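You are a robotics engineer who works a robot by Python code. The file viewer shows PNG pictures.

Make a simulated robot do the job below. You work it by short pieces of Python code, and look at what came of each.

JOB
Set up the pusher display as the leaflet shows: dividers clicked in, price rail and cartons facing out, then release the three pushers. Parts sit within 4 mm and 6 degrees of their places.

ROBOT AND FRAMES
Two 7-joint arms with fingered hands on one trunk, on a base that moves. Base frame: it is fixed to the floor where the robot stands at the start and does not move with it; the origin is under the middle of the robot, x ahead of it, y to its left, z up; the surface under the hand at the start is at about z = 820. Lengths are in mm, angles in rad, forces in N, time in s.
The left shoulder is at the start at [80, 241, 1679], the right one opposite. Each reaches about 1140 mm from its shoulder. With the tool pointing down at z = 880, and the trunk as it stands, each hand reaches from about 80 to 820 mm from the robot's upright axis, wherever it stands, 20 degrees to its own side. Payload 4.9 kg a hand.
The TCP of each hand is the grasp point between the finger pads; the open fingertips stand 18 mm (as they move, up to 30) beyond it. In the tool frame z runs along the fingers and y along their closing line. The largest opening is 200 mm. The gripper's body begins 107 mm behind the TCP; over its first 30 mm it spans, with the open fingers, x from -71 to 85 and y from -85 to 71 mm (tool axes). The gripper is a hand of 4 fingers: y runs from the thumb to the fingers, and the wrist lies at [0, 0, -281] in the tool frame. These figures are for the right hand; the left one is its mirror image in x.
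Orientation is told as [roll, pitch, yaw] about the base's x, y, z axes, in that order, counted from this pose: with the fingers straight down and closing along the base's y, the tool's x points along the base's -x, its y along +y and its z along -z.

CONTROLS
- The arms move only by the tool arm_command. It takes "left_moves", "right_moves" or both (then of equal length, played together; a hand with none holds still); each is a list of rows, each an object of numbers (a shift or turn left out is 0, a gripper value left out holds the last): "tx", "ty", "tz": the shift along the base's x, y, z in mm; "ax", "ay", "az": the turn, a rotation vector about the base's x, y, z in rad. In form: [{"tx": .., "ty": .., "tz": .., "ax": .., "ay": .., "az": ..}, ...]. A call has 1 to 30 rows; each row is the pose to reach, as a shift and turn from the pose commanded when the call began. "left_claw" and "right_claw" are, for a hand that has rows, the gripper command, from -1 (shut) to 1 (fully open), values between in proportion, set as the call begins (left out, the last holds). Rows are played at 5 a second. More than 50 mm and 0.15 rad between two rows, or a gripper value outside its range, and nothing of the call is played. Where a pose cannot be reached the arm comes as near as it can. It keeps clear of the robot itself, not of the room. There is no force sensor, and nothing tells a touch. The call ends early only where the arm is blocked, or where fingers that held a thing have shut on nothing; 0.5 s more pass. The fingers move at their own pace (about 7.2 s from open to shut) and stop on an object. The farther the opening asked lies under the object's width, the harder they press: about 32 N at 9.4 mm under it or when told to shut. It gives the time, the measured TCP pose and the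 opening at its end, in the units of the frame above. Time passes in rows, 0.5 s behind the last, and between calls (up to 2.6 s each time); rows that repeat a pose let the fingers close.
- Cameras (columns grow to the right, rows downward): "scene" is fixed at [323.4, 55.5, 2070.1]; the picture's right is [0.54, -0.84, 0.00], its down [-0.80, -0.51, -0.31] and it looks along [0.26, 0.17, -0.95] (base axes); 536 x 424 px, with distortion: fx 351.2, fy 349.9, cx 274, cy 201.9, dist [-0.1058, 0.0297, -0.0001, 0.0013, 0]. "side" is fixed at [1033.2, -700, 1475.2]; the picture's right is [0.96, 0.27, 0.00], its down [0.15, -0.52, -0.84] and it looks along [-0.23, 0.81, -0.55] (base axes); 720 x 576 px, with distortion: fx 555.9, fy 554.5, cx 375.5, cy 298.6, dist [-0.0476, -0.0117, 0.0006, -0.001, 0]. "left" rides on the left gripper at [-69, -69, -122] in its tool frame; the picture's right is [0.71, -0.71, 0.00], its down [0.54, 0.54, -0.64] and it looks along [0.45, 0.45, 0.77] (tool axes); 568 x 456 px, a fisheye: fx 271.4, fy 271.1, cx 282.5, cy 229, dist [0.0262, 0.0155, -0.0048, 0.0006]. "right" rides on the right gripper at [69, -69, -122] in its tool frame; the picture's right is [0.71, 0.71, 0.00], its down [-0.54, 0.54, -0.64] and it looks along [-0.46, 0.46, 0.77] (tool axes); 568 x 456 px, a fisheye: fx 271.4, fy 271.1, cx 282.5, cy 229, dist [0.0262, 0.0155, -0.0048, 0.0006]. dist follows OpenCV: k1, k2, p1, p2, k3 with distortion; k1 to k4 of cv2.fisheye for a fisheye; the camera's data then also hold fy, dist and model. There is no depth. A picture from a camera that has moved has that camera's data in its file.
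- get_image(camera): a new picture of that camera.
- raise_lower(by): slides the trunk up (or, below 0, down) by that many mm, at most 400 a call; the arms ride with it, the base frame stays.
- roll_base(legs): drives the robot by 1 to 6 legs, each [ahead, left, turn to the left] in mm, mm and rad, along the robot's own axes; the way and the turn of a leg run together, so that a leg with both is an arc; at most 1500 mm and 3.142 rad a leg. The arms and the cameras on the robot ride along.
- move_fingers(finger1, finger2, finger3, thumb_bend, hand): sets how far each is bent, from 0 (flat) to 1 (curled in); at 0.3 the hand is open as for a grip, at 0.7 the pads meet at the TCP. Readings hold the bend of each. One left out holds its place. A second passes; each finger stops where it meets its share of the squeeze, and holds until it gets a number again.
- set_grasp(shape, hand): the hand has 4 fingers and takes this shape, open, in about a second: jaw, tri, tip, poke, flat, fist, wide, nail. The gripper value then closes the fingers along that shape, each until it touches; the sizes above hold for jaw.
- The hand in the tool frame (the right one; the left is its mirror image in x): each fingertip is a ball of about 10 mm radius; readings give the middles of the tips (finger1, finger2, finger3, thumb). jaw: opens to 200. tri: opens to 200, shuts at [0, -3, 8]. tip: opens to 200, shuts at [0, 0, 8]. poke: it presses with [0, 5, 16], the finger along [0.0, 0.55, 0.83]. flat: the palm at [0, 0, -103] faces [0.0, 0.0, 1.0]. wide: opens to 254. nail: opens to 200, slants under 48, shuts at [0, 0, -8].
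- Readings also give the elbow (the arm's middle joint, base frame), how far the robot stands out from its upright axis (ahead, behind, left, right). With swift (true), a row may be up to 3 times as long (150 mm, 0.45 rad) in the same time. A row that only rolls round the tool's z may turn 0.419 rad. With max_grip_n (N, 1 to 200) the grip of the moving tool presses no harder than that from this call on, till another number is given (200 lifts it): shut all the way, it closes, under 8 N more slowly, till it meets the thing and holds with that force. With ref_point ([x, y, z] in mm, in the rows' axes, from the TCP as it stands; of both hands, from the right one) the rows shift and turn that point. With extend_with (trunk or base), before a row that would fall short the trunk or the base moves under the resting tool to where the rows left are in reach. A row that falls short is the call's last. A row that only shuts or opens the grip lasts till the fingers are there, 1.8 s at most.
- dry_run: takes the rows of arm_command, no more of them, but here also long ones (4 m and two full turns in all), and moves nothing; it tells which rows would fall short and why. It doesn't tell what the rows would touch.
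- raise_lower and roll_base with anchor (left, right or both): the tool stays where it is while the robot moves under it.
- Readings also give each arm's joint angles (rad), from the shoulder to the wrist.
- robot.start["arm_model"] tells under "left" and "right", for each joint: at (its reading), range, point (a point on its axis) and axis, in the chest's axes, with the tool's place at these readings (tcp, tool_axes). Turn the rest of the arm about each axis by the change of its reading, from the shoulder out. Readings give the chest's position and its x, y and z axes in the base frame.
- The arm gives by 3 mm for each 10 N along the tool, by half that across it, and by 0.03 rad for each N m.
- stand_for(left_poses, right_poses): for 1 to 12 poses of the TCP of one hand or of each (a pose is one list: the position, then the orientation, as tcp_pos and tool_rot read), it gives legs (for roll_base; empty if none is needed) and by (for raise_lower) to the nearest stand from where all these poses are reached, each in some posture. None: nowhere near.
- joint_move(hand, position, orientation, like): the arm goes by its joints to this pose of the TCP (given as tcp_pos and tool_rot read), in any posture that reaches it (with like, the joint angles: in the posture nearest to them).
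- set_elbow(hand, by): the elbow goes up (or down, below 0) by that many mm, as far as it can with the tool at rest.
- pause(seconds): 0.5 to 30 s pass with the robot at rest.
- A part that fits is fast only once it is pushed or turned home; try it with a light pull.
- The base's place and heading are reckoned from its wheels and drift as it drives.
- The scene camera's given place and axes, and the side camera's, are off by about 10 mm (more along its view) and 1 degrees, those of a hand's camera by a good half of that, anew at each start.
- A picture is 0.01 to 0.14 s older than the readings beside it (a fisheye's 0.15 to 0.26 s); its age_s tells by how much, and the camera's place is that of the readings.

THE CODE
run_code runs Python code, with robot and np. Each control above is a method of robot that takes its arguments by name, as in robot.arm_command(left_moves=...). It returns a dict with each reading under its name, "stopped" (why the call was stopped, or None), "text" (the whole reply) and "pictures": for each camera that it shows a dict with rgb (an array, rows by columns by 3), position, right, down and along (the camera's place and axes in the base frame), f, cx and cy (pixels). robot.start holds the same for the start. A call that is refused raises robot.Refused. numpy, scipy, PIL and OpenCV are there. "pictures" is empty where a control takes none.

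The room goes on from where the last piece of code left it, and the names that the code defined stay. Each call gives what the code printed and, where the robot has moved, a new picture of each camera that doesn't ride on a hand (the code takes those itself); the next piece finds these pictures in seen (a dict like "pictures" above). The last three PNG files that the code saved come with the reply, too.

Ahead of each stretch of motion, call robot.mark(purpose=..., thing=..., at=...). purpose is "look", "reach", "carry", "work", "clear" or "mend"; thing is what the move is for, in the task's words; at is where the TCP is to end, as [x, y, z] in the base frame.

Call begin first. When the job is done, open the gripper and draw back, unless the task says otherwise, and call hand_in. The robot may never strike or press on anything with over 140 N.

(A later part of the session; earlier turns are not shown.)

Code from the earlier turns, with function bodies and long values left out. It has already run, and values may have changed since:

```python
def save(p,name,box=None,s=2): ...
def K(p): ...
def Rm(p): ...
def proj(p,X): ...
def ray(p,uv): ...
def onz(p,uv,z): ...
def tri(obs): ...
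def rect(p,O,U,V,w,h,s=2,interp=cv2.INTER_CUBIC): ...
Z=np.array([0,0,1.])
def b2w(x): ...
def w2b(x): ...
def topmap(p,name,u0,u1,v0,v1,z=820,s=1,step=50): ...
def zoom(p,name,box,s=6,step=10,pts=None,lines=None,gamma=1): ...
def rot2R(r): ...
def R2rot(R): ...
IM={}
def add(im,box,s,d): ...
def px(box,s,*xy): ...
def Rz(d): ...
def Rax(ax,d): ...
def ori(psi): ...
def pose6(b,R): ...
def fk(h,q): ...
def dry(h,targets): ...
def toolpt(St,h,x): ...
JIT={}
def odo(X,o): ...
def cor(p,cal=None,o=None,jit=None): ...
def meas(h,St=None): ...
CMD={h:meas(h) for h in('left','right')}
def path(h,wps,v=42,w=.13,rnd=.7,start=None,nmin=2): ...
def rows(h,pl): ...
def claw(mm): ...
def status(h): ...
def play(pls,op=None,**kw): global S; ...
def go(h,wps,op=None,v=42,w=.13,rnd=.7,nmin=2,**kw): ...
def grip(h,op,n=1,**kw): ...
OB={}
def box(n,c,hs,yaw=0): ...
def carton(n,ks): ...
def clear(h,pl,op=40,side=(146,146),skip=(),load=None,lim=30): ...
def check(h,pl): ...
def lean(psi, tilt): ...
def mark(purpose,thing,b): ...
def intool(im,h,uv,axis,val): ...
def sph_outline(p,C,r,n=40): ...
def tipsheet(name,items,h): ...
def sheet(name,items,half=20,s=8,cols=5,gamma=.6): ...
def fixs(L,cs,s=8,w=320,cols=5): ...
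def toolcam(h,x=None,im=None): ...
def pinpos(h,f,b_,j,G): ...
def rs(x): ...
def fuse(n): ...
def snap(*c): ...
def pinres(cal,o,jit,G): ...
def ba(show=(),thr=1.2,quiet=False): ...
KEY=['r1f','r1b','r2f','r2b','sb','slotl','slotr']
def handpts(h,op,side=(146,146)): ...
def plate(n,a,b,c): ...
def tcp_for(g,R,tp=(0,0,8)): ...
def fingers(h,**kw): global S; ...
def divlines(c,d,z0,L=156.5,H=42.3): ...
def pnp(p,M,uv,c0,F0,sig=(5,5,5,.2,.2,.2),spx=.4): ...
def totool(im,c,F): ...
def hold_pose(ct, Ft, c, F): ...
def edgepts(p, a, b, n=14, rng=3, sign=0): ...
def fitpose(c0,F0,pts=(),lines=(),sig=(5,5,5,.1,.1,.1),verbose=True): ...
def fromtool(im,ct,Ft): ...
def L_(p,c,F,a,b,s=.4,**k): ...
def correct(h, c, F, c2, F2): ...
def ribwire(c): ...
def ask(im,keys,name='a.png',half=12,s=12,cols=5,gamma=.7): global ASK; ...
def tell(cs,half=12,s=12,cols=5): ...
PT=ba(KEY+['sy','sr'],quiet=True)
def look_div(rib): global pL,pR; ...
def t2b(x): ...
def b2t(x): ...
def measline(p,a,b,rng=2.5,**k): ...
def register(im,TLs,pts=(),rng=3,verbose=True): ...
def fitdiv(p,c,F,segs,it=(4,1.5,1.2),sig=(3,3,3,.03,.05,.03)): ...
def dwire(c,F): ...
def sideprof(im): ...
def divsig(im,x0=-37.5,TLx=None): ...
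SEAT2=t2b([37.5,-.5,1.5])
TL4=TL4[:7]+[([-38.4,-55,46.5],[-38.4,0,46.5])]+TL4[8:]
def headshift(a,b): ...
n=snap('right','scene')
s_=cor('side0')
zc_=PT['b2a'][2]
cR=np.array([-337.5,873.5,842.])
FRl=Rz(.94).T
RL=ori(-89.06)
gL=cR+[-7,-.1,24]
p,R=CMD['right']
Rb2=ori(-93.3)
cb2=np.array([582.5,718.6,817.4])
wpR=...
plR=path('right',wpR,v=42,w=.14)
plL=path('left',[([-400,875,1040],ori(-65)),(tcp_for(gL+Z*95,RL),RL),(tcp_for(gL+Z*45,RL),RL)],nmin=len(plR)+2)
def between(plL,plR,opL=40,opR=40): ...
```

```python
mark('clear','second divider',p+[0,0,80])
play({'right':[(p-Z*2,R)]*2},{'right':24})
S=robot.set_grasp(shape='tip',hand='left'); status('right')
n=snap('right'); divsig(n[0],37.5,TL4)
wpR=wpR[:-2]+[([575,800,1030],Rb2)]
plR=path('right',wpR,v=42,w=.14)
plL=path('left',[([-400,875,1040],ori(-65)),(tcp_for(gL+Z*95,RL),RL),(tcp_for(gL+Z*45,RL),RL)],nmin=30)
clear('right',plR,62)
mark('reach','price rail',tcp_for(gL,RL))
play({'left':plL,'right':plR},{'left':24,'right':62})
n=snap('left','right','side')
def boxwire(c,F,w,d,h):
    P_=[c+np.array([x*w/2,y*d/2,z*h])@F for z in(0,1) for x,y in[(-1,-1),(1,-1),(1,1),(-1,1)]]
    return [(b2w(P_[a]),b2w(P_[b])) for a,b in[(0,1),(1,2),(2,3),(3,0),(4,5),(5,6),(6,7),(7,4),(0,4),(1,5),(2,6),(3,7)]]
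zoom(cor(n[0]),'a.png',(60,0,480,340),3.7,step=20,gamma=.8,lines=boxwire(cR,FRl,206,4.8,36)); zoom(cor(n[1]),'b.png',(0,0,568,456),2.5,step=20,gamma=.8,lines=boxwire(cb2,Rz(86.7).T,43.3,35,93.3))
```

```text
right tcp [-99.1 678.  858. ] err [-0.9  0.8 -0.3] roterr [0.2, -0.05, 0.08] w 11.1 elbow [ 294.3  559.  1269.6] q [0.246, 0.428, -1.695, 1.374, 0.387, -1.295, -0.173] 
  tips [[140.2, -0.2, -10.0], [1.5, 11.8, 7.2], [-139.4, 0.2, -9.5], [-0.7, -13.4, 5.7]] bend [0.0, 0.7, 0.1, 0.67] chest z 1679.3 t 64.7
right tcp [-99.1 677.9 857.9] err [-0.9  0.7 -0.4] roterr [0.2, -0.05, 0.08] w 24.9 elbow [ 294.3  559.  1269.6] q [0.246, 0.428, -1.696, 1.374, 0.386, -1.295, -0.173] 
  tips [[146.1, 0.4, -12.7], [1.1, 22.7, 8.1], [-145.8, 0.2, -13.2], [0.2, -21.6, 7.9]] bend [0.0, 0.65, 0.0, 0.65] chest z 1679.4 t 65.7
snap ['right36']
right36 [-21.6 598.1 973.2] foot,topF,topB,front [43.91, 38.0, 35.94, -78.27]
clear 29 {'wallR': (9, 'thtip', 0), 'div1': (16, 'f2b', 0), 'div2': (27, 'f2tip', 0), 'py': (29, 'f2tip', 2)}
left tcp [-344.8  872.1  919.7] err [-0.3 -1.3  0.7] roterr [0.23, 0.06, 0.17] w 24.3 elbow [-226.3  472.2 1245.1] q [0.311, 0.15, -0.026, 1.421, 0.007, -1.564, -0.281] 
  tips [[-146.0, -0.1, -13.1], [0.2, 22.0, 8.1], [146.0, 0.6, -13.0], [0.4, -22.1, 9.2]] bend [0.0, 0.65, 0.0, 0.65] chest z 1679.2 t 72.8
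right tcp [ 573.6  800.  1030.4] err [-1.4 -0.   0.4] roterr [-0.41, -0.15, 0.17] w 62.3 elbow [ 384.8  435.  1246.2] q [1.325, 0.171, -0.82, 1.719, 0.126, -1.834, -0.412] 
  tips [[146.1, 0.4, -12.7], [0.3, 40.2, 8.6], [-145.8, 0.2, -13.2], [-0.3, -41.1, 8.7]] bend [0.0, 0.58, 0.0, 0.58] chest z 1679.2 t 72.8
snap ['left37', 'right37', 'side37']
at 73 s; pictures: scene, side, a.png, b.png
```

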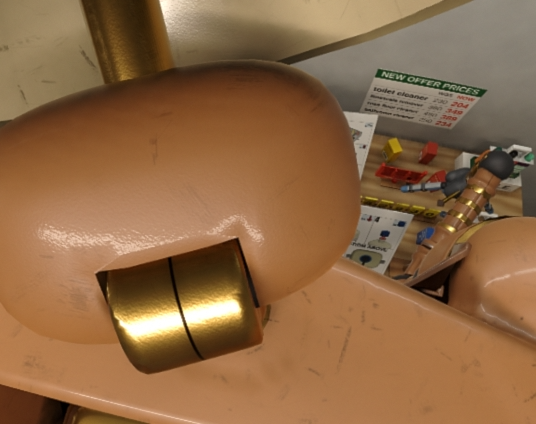

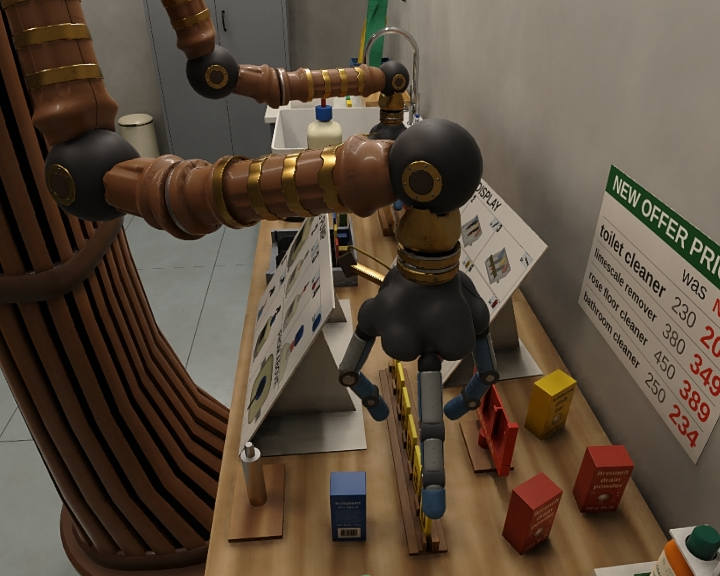

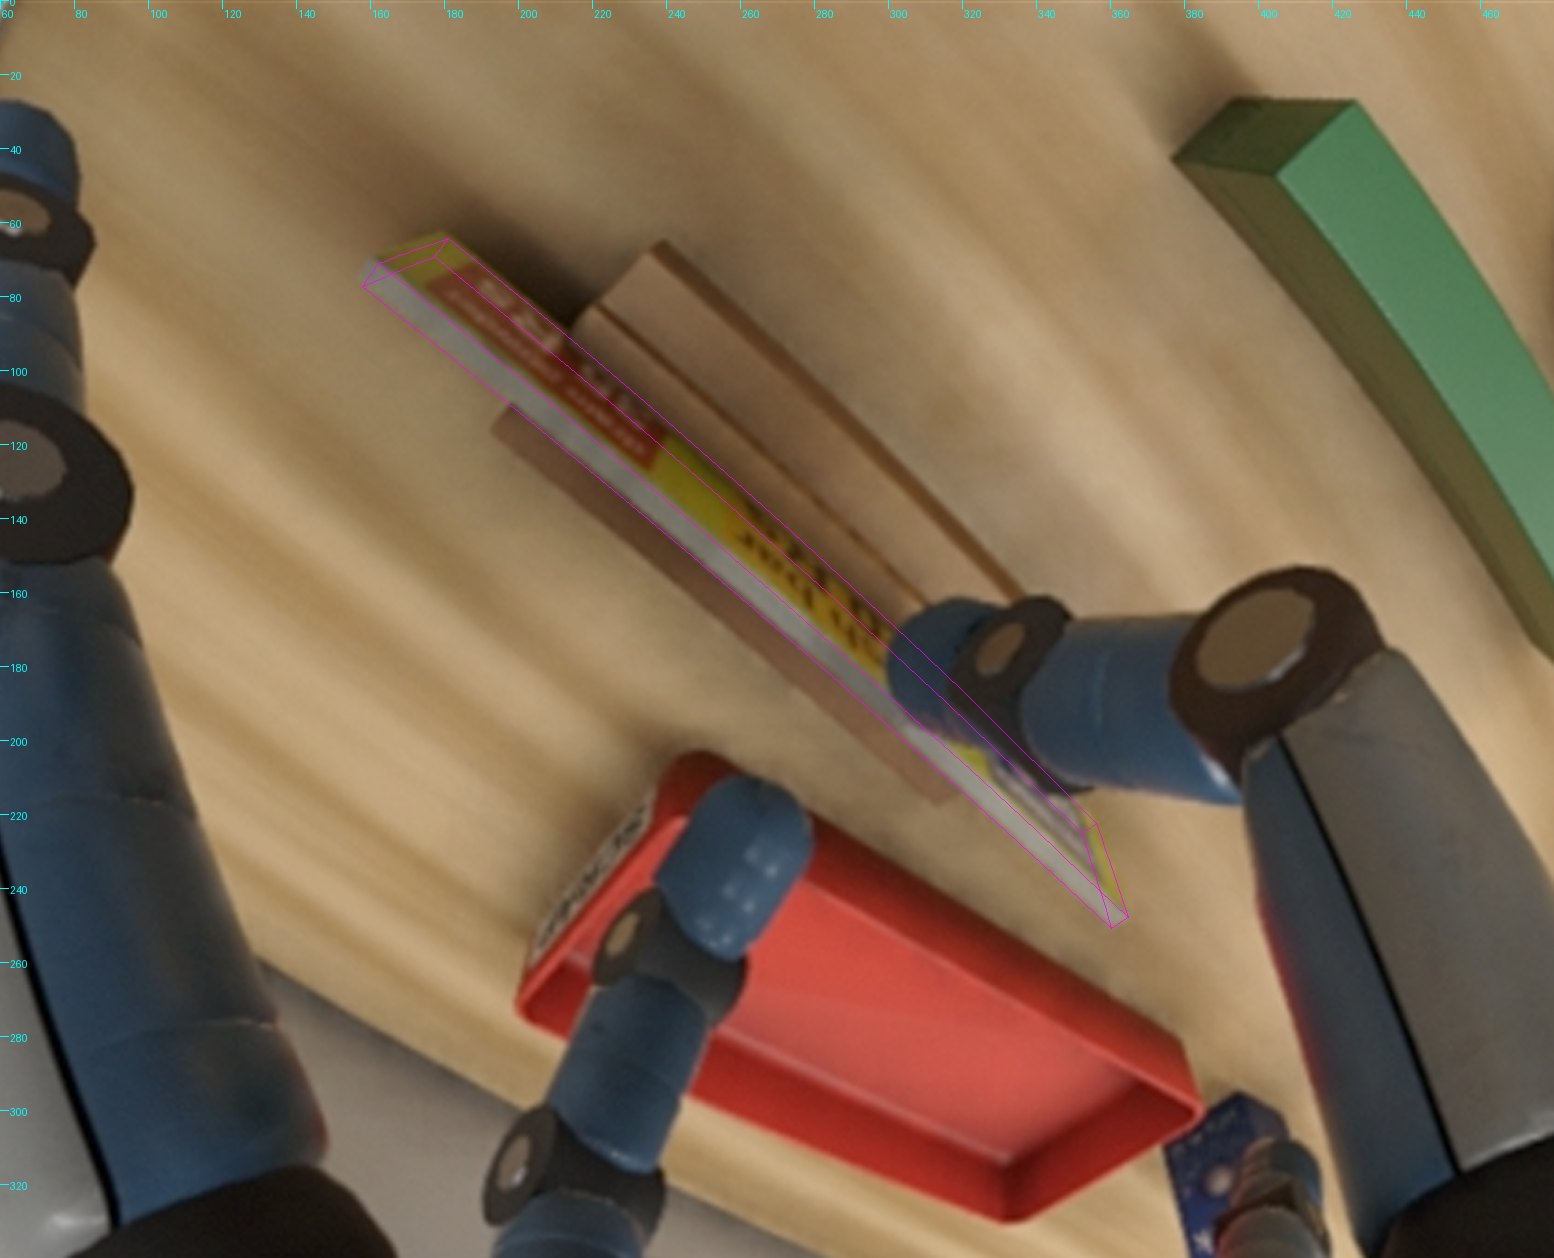

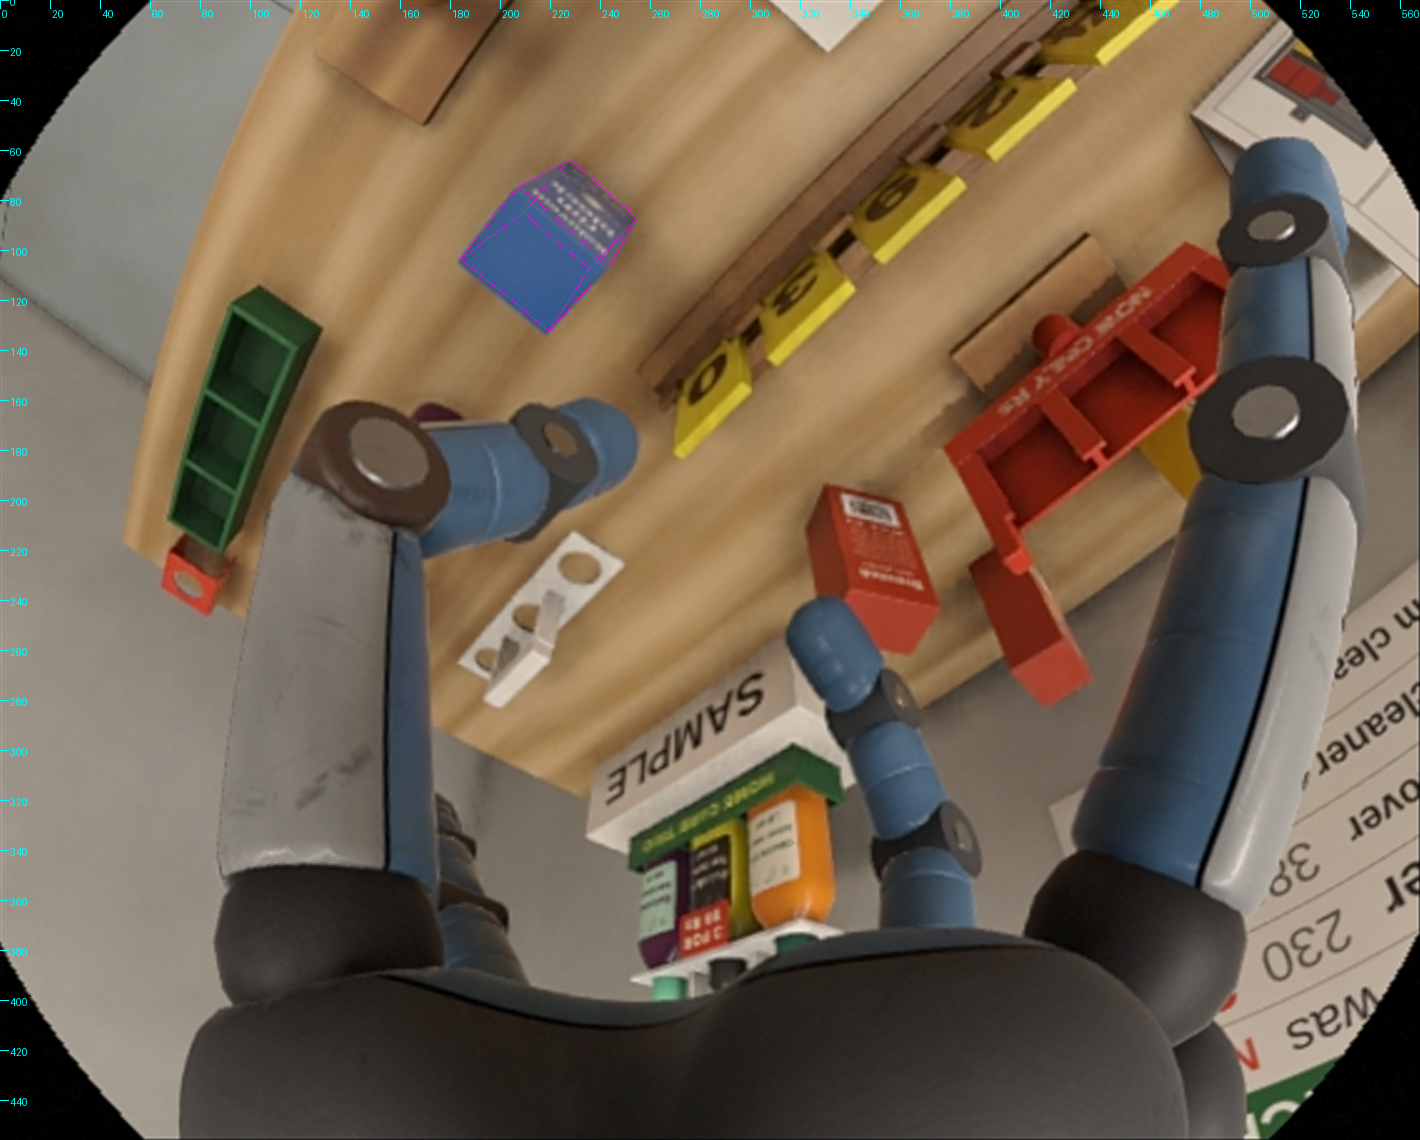

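```python
add('left37',(60,0),3.7,dict(railR=(365,271),railL=(1121,922),gFR=(1356,100)))
add('right37',(0,0),2.5,dict(b2d=(457,261),b2c=(547,335),b2a=(518,191),b2b=(607,265),y0=(678,456),wh=(574,531),wh2=(625,565),r1c=(1046,705),r1b_=(1093,677),r2c=(911,653),r2b_=(941,605),r2aB=(826,484)))
JK={k:v.copy() for k,v in JIT.items()}
PT=ba(KEY+['railL','railR','b2a','b2c','r1c','r2c'])
go('left',[(tcp_for(gL+[0,.3,0],RL),RL)],v=22)
grip('left',0)
fingers('left',finger1=0.1,finger3=0.1)
n=snap('left'); zoom(cor(n[0]),'a.png',(60,0,480,340),3.7,step=20,gamma=.8,lines=boxwire(cR,FRl,206,4.8,36))
```

```text
scene [  6.4  -7.6 -10.2] [0.65, 0.76, -1.08] +- [2.5 3.3 1.7]
side [ 7.5 -0.3  6.9] [-0.01, -0.33, -0.88] +- [1.1 1.2 1.6]
left [-5.4  5.   0.4] [0.21, 0.55, 0.16] +- [0.3 0.8 0.9]
right [-2.9 -4.5 -5.5] [0.01, -0.31, -0.08] +- [0.2 0.8 0.9]
odo [ 2.5 -3.4] 0.65 median px 0.16 G [100.9 -62.6 126.9 -30.1  93.2 -55.6 106.9 -16.3  67.1 -45.   40.8 -12.6  10.8   9.9  10.9]
b2a [564.4 698.5 911.1] +- [0.7 0.8 1.3] [('scene0', 1.4)]
b2c [601.9 739.3 911.3] +- [0.7 0.8 1.3] []
pb [-205.9  722.   910.4] +- [0.5 0.5 1.3] [('side0', 1.3)]
r1b [-175.7  720.5  833.4] +- [0.5 0.5 1.3] []
r1c [ 587.7 1086.8  910.4] +- [1.1 1.1 1.5] []
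r1f [-174.1  602.3  833.3] +- [0.5 0.6 1.3] []
r2b [-101.1  721.7  833.3] +- [0.7 0.6 1.3] []
r2c [617.2 979.2 910.5] +- [0.9 0.9 1.4] []
r2f [-99.1 603.4 833.3] +- [0.4 0.5 1.3] []
railL [-440.2  871.6  878.2] +- [0.5 0.7 1.3] []
railR [-234.   875.3  878.1] +- [0.4 0.5 1.2] []
sb [-204.2  583.6  828.6] +- [0.5 0.7 1.3] []
slotl [-232.7  576.8  860.4] +- [0.8 0.7 1.6] []
slotr [-32.2 581.9 860.3] +- [0.9 1.1 1.6] []
left tcp [-345.2  873.   875.5] err [-0.7 -0.7  1.5] roterr [0.17, -0.05, 0.05] w 24.3 elbow [-226.   481.7 1247. ] q [0.309, 0.168, -0.024, 1.288, 0.007, -1.452, -0.281] 
  tips [[-146.0, -0.1, -13.1], [0.2, 22.0, 8.1], [146.0, 0.6, -13.0], [0.4, -22.1, 9.2]] bend [0.0, 0.65, 0.0, 0.65] chest z 1679.2 t 74.1
left tcp [-345.5  872.6  875.5] err [-1.  -1.1  1.5] roterr [0.17, -0.05, 0.05] w 0.9 elbow [-226.8  479.8 1243. ] q [0.309, 0.168, -0.024, 1.29, 0.007, -1.45, -0.281] 
  tips [[-130.3, -0.4, -2.4], [0.3, 10.2, 7.0], [129.8, 0.0, -2.1], [0.2, -7.9, 6.2]] bend [0.16, 0.7, 0.16, 0.71] chest z 1679.2 t 76.0
left tcp [-345.5  872.6  875.5] err [-1.  -1.1  1.5] roterr [0.17, -0.05, 0.05] w 124.5 elbow [-226.8  479.8 1243. ] q [0.309, 0.168, -0.024, 1.29, 0.007, -1.452, -0.281] 
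  tips [[-137.5, 0.5, -9.1], [0.3, 10.2, 7.0], [138.3, 0.1, -9.3], [0.2, -7.9, 6.2]] bend [0.11, 0.7, 0.11, 0.71] chest z 1679.2 t 76.9
snap ['left38']
at 77 s; pictures: scene, side, a.png
```

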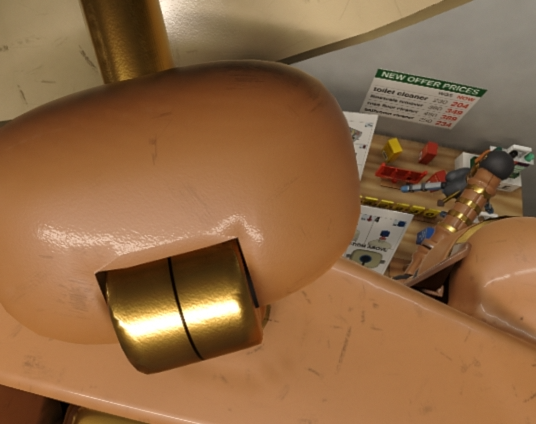

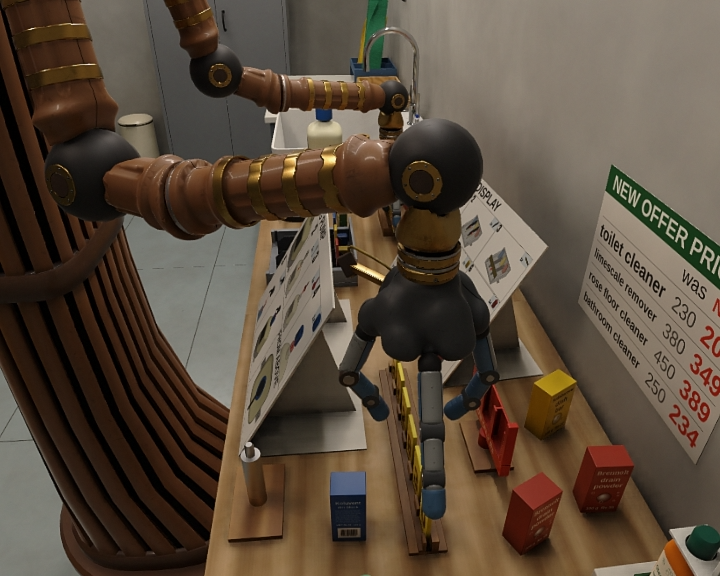

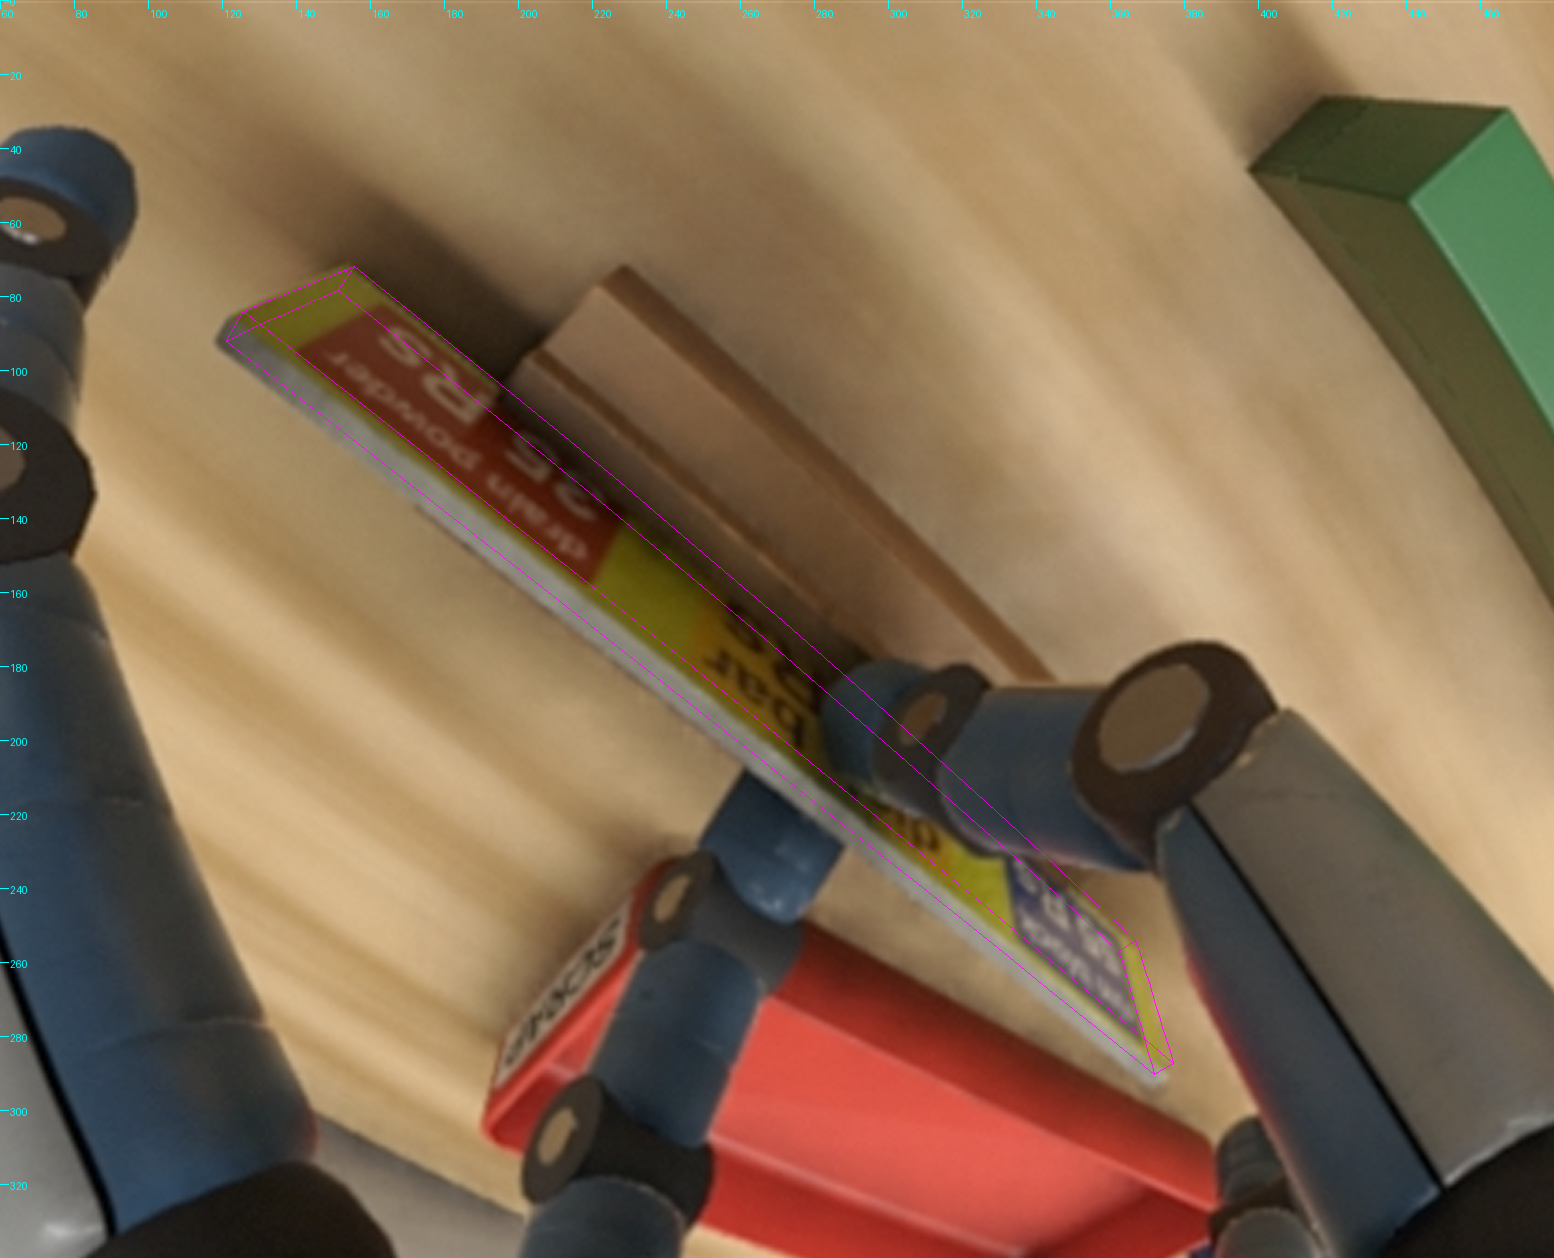

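```python
import inspect
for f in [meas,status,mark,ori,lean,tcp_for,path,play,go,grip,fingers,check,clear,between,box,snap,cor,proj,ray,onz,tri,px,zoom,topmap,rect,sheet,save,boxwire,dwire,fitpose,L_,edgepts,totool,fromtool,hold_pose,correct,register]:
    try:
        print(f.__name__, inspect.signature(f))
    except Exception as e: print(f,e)
status()
print(OB.keys() if isinstance(OB,dict) else OB)
```

```text
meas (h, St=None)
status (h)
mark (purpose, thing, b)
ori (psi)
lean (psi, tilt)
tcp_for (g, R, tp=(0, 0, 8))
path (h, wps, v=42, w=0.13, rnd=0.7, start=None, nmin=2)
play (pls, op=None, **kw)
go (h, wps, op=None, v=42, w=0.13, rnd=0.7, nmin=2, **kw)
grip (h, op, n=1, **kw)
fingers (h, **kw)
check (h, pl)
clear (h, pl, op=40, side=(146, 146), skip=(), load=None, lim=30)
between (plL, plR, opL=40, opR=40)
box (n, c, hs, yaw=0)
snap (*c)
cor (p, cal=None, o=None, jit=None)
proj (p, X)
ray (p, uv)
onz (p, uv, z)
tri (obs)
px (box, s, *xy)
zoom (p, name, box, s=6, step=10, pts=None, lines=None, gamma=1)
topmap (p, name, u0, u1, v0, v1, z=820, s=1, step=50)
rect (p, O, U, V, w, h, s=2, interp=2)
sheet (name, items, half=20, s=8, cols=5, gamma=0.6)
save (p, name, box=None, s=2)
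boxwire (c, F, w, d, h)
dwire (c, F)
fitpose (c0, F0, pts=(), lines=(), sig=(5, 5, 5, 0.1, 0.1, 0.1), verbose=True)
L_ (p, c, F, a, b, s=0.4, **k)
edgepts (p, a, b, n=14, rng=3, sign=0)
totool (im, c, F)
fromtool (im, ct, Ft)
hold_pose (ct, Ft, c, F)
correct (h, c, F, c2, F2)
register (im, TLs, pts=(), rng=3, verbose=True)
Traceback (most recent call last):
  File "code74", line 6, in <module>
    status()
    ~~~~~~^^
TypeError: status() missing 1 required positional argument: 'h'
at 77 s; pictures: none, as the robot has not moved
```

```python
status('left');status('right')
print({k:v for k,v in OB.items()} if isinstance(OB,dict) else OB)
print(S.keys())
n=snap('left','right','side','scene'); print(n)
for k in n[:3]: save(IM[k] if False else cor(k),k+'.png') if False else None
print(type(IM[n[0]]), IM[n[0]].keys())
from PIL import Image
Image.fromarray(IM[n[0]]['rgb']).resize((1136,912)).save('a.png')
Image.fromarray(IM[n[2]]['rgb']).resize((1440,1152)).save('b.png')
Image.fromarray(IM[n[3]]['rgb']).resize((1072,848)).save('c.png')
```

```text
left tcp [-345.5  872.6  875.5] err [-1.  -1.1  1.5] roterr [0.17, -0.05, 0.05] w 124.5 elbow [-226.8  479.8 1243. ] q [0.309, 0.168, -0.024, 1.29, 0.007, -1.452, -0.281] 
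  tips [[-137.5, 0.5, -9.1], [0.3, 10.2, 7.0], [138.3, 0.1, -9.3], [0.2, -7.9, 6.2]] bend [0.11, 0.7, 0.11, 0.71] chest z 1679.2 t 76.9
right tcp [ 573.9  800.2 1030.4] err [-1.1  0.2  0.4] roterr [-0.41, -0.15, 0.17] w 62.3 elbow [ 384.8  435.  1246.2] q [1.325, 0.173, -0.82, 1.719, 0.126, -1.834, -0.412] 
  tips [[146.1, 0.4, -12.7], [0.3, 40.2, 8.6], [-145.8, 0.2, -13.2], [-0.3, -41.1, 8.7]] bend [0.0, 0.58, 0.0, 0.58] chest z 1679.2 t 76.9
{'leafP': (array([104.7, 944.4, 950.8]), array([[ 1. ,  0.1,  0. ],
       [ 0.1, -0.5, -0.9],
       [-0.1,  0.9, -0.5]]), array([209.9, 150.1,   2. ])), 'leafD': (array([239.6, 633.7, 948.1]), array([[ 1. ,  0. ,  0. ],
       [ 0. , -0.5, -0.9],
       [-0. ,  0.9, -0.5]]), array([210.2, 152. ,   2. ])), 'wall': (array([   0., 1179., 1200.]), array([[ 1.,  0.,  0.],
       [-0.,  1.,  0.],
       [ 0.,  0.,  1.]]), array([2000.,   50.,  800.])), 'bench': (array([ 50., 824., 797.]), array([[ 1.,  0.,  0.],
       [-0.,  1.,  0.],
       [ 0.,  0.,  1.]]), array([920., 297.,  20.])), 'backwall': (array([-136.,  763.,  851.]), array([[ 1.,  0.,  0.],
       [-0.,  1.,  0.],
       [ 0.,  0.,  1.]]), array([109. ,   3.5,  34.5])), 'wallL': (array([-237.,  668.,  839.]), array([[ 1.,  0.,  0.],
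       [-0.,  1.,  0.],
       [ 0.,  0.,  1.]]), array([ 7. , 97. , 21.5])), 'wallR': (array([-32., 671., 839.]), array([[ 1.,  0.,  0.],
       [-0.,  1.,  0.],
       [ 0.,  0.,  1.]]), array([ 7. , 97. , 21.5])), 'pb': (array([-205.7,  722.4,  870. ]), array([[ 1.,  0.,  0.],
       [-0.,  1.,  0.],
       [ 0.,  0.,  1.]]), array([18.,  3., 41.])), 'py': (array([-138.7,  723.7,  870. ]), array([[ 1.,  0.,  0.],
       [-0.,  1.,  0.],
       [ 0.,  0.,  1.]]), array([18.,  3., 41.])), 'pr': (array([-66.6, 724.7, 870. ]), array([[ 1.,  0.,  0.],
       [-0.,  1.,  0.],
       [ 0.,  0.,  1.]]), array([18.,  3., 41.])), 'rail': (array([-337.5,  873.5,  860. ]), array([[ 1.,  0.,  0.],
       [-0.,  1.,  0.],
       [ 0.,  0.,  1.]]), array([103. ,   2.5,  18. ])), 'railstand': (array([-337.5,  873.5,  833. ]), array([[ 1.,  0.,  0.],
       [-0.,  1.,  0.],
       [ 0.,  0.,  1.]]), array([74., 26., 16.])), 'green': (array([-410.,  743.,  848.]), array([[ 1. ,  0.1,  0. ],
       [-0.1,  1. ,  0. ],
       [ 0. ,  0. ,  1. ]]), array([88., 10., 28.])), 'funnel': (array([-606.,  820.,  900.]), array([[ 0.7,  0.7,  0. ],
       [-0.7,  0.7,  0. ],
       [ 0. ,  0. ,  1. ]]), array([27., 27., 83.])), 'bottle': (array([-765.,  718.,  920.]), array([[1., 0., 0.],
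       [0., 1., 0.],
       [0., 0., 1.]]), array([ 68.,  55., 105.])), 'pump': (array([-765.,  705., 1060.]), array([[1., 0., 0.],
       [0., 1., 0.],
       [0., 0., 1.]]), array([28., 50., 70.])), 'bin': (array([-480.,  985.,  838.]), array([[ 1. ,  0.1,  0. ],
       [-0.1,  1. ,  0. ],
       [ 0. ,  0. ,  1. ]]), array([105.,  55.,  18.])), 'redstand': (array([456., 932., 881.]), array([[ 1.,  0.,  0.],
       [-0.,  1.,  0.],
       [ 0.,  0.,  1.]]), array([88., 12., 64.])), 'pin': (array([530., 596., 876.]), array([[1., 0., 0.],
       [0., 1., 0.],
       [0., 0., 1.]]), array([14., 14., 58.])), 'sample': (array([ 835., 1060.,  900.]), array([[ 1.,  0.,  0.],
       [-0.,  1.,  0.],
       [ 0.,  0.,  1.]]), array([130.,  70., 150.])), 'bottles': (array([830., 710., 900.]), array([[1., 0., 0.],
       [0., 1., 0.],
       [0., 0., 1.]]), array([115.,  25.,  85.])), 'tiles': (array([450., 814., 856.]), array([[1., 0., 0.],
       [0., 1., 0.],
       [0., 0., 1.]]), array([170.,   5.,  39.])), 'b1': (array([-642.5,  927.7,  868. ]), array([[-0.2,  1. ,  0. ],
       [-1. , -0.2,  0. ],
       [ 0. ,  0. ,  1. ]]), array([21.4, 17.6, 47. ])), 'b2': (array([582.5, 718.6, 868. ]), array([[ 0.1,  1. ,  0. ],
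       [-1. ,  0.1,  0. ],
       [ 0. ,  0. ,  1. ]]), array([21.6, 17.5, 47. ])), 'y1': (array([-593.2,  692.6,  868. ]), array([[ 0.9,  0.3,  0. ],
       [-0.3,  0.9,  0. ],
       [ 0. ,  0. ,  1. ]]), array([29. , 17.8, 47. ])), 'y2': (array([ 422.8, 1040.6,  868. ]), array([[-0.5,  0.9,  0. ],
       [-0.9, -0.5,  0. ],
       [ 0. ,  0. ,  1. ]]), array([28.8, 17.5, 47. ])), 'r2': (array([613.9, 948.6, 868. ]), array([[-0.5,  0.9,  0. ],
       [-0.9, -0.5,  0. ],
       [ 0. ,  0. ,  1. ]]), array([25.4, 17.3, 47. ])), 'r1': (array([ 569.8, 1062. ,  868. ]), array([[ 0.,  1.,  0.],
       [-1.,  0.,  0.],
       [ 0.,  0.,  1.]]), array([24.8, 17.3, 47. ])), 'sup113': (array([113. , 683.8, 908.7]), array([[ 1. ,  0. ,  0. ],
       [ 0. , -0.3,  1. ],
       [ 0. , -1. , -0.3]]), array([  3., 100.,  25.])), 'sup365': (array([365. , 687.5, 908.7]), array([[ 1. ,  0. ,  0. ],
       [ 0. , -0.3,  1. ],
       [ 0. , -1. , -0.3]]), array([  3., 100.,  25.])), 'tilebase': (array([440., 814., 820.]), array([[1., 0., 0.],
       [0., 1., 0.],
       [0., 0., 1.]]), array([173.,  25.,   3.])), 'div1': (array([-174.9,  661.7,  852.1]), array([[ 1.,  0.,  0.],
       [-0.,  1.,  0.],
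       [ 0.,  0.,  1.]]), array([ 2. , 78. , 22.5])), 'div2': (array([-99.9, 662.3, 852.1]), array([[ 1.,  0.,  0.],
       [-0.,  1.,  0.],
       [ 0.,  0.,  1.]]), array([ 2. , 78. , 22.5]))}
dict_keys(['stopped', 'text', 'clock', 'left_tcp_pos', 'left_tool_rot', 'left_gripper_width', 'left_shape', 'left_bend', 'left_fingertips', 'left_joint angles', 'left_elbow', 'right_tcp_pos', 'right_tool_rot', 'right_gripper_width', 'right_shape', 'right_bend', 'right_fingertips', 'right_joint angles', 'right_elbow', 'trunk travel left (down, up)', 'robot x, y, heading', 'stands out', 'chest position', 'chest axes', 'pictures'])
snap ['left39', 'right39', 'side39', 'scene39']
['left39', 'right39', 'side39', 'scene39']
<class 'dict'> dict_keys(['position', 'right', 'down', 'along', 'f', 'cx', 'cy', 'fy', 'dist', 'model', 'age_s', 'rgb', 'cam', 'stand', 'S', 'Rn', 'fused', 'toolR', 'tcp'])
at 77 s; pictures: a.png, b.png, c.png
```

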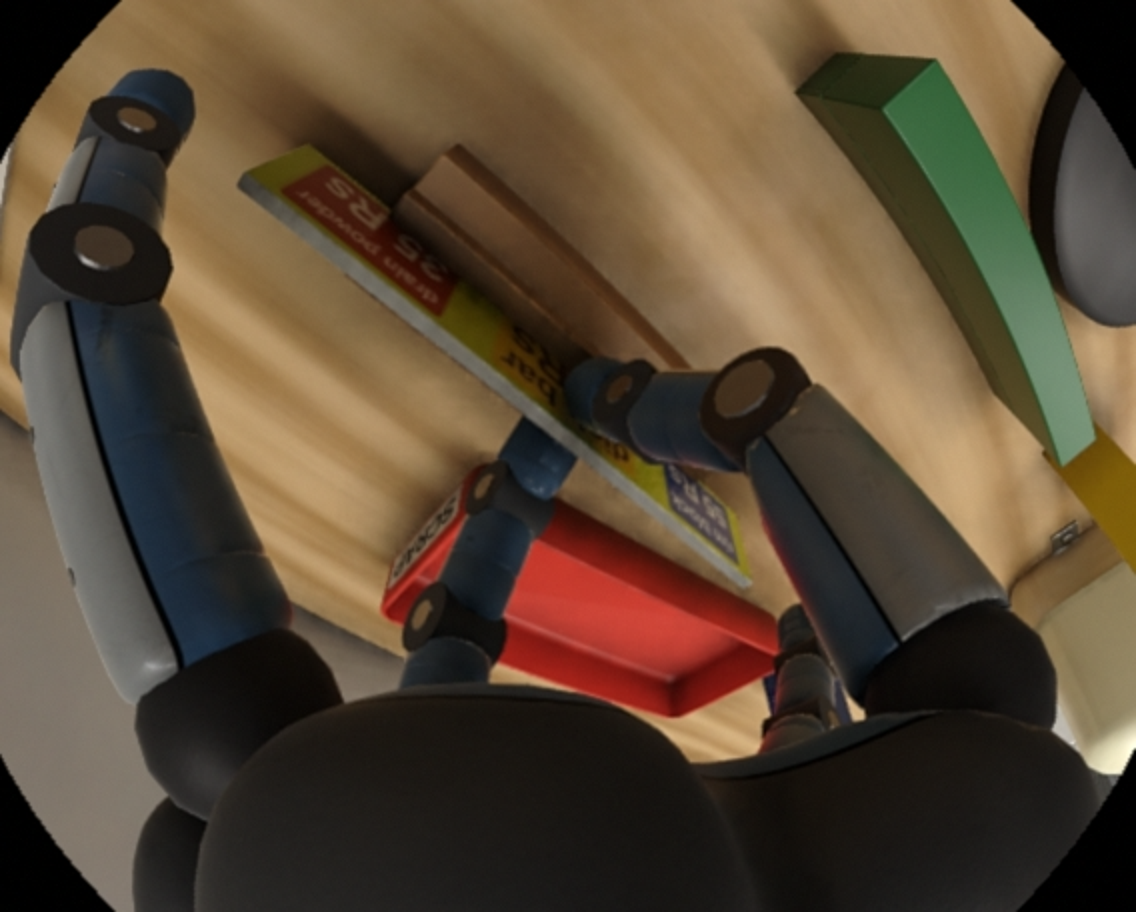

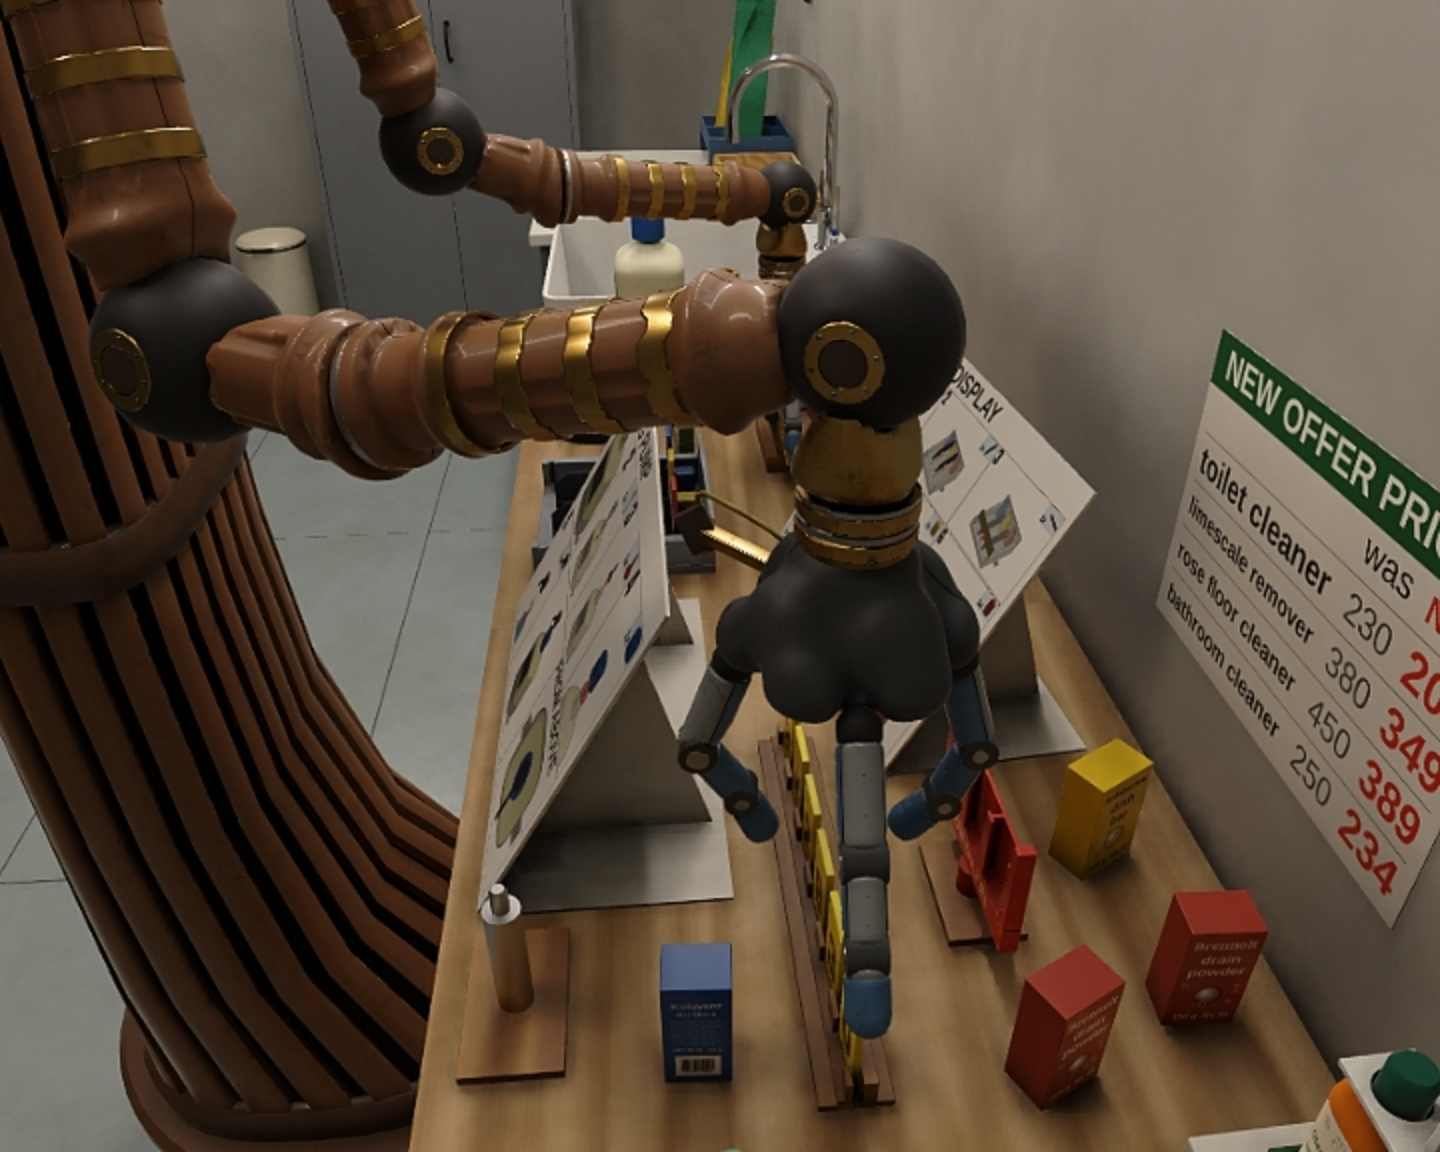

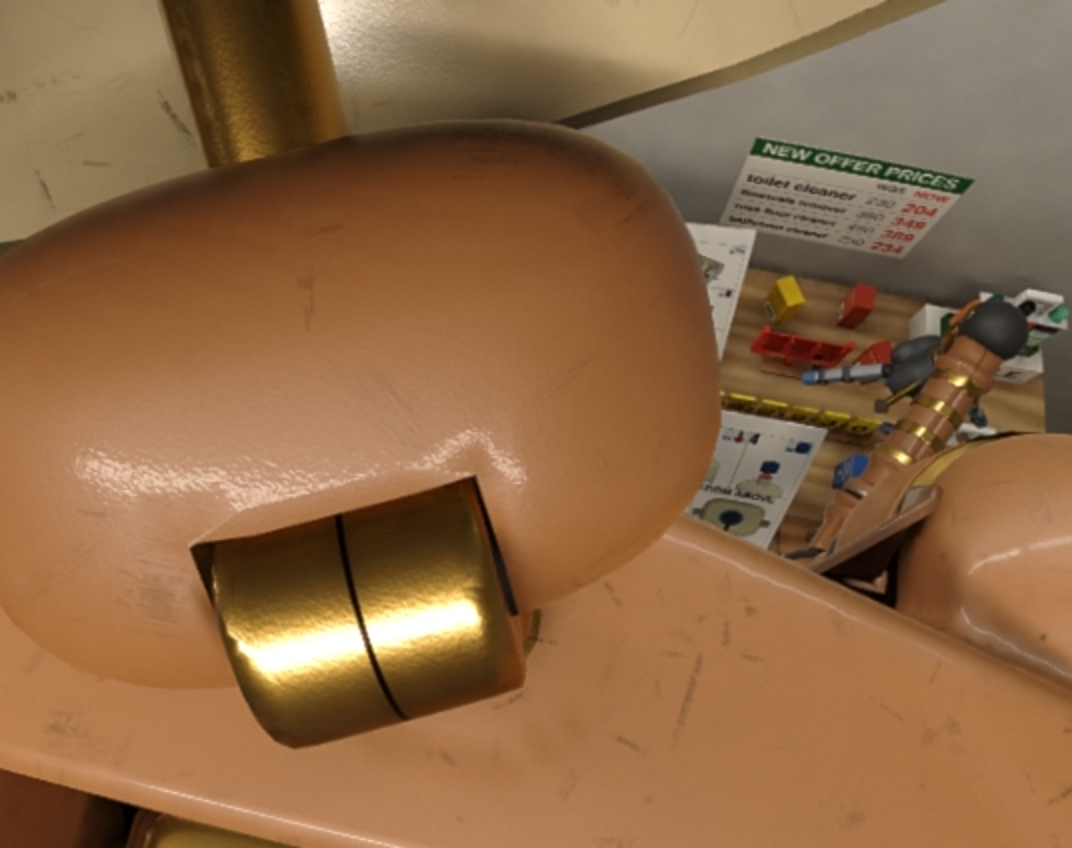

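```python
oc,A,hs=OB['leafP']
res=[]
for k,p in IM.items():
    q=cor(k); cpos=w2b(q['position']); d=oc-cpos; dist=np.linalg.norm(d)
    cosn=abs(d@A[2])/dist; ca=(b2w(d)@q['along'])/dist
    res.append((round(dist),round(cosn,2),round(ca,2),k))
print(sorted([r for r in res if r[2]>0.5])[:20])
```

```text
[(119, np.float64(0.72), np.float64(0.55), 'right28'), (378, np.float64(0.77), np.float64(0.84), 'right1'), (379, np.float64(0.77), np.float64(0.84), 'right2'), (600, np.float64(0.99), np.float64(0.96), 'right0'), (1087, np.float64(0.5), np.float64(0.99), 'side0'), (1087, np.float64(0.5), np.float64(0.99), 'side1'), (1087, np.float64(0.5), np.float64(0.99), 'side10'), (1087, np.float64(0.5), np.float64(0.99), 'side11'), (1087, np.float64(0.5), np.float64(0.99), 'side12'), (1087, np.float64(0.5), np.float64(0.99), 'side15'), (1087, np.float64(0.5), np.float64(0.99), 'side16'), (1087, np.float64(0.5), np.float64(0.99), 'side17'), (1087, np.float64(0.5), np.float64(0.99), 'side18'), (1087, np.float64(0.5), np.float64(0.99), 'side19'), (1087, np.float64(0.5), np.float64(0.99), 'side2'), (1087, np.float64(0.5), np.float64(0.99), 'side20'), (1087, np.float64(0.5), np.float64(0.99), 'side21'), (1087, np.float64(0.5), np.float64(0.99), 'side22'), (1087, np.float64(0.5), np.float64(0.99), 'side23'), (1087, np.float64(0.5), np.float64(0.99), 'side24')]
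at 77 s; pictures: none, as the robot has not moved
```

```python
O=b2w(oc-A[0]*hs[0]-A[1]*hs[1])
for k,f in (('right2','a.png'),('right0','b.png'),('right28','c.png')):
    Image.fromarray(rect(cor(k),O,b2w(A[0]),b2w(A[1]),2*hs[0],2*hs[1],3.3)).save(f)
```

```text
at 77 s; pictures: a.png, b.png, c.png
```

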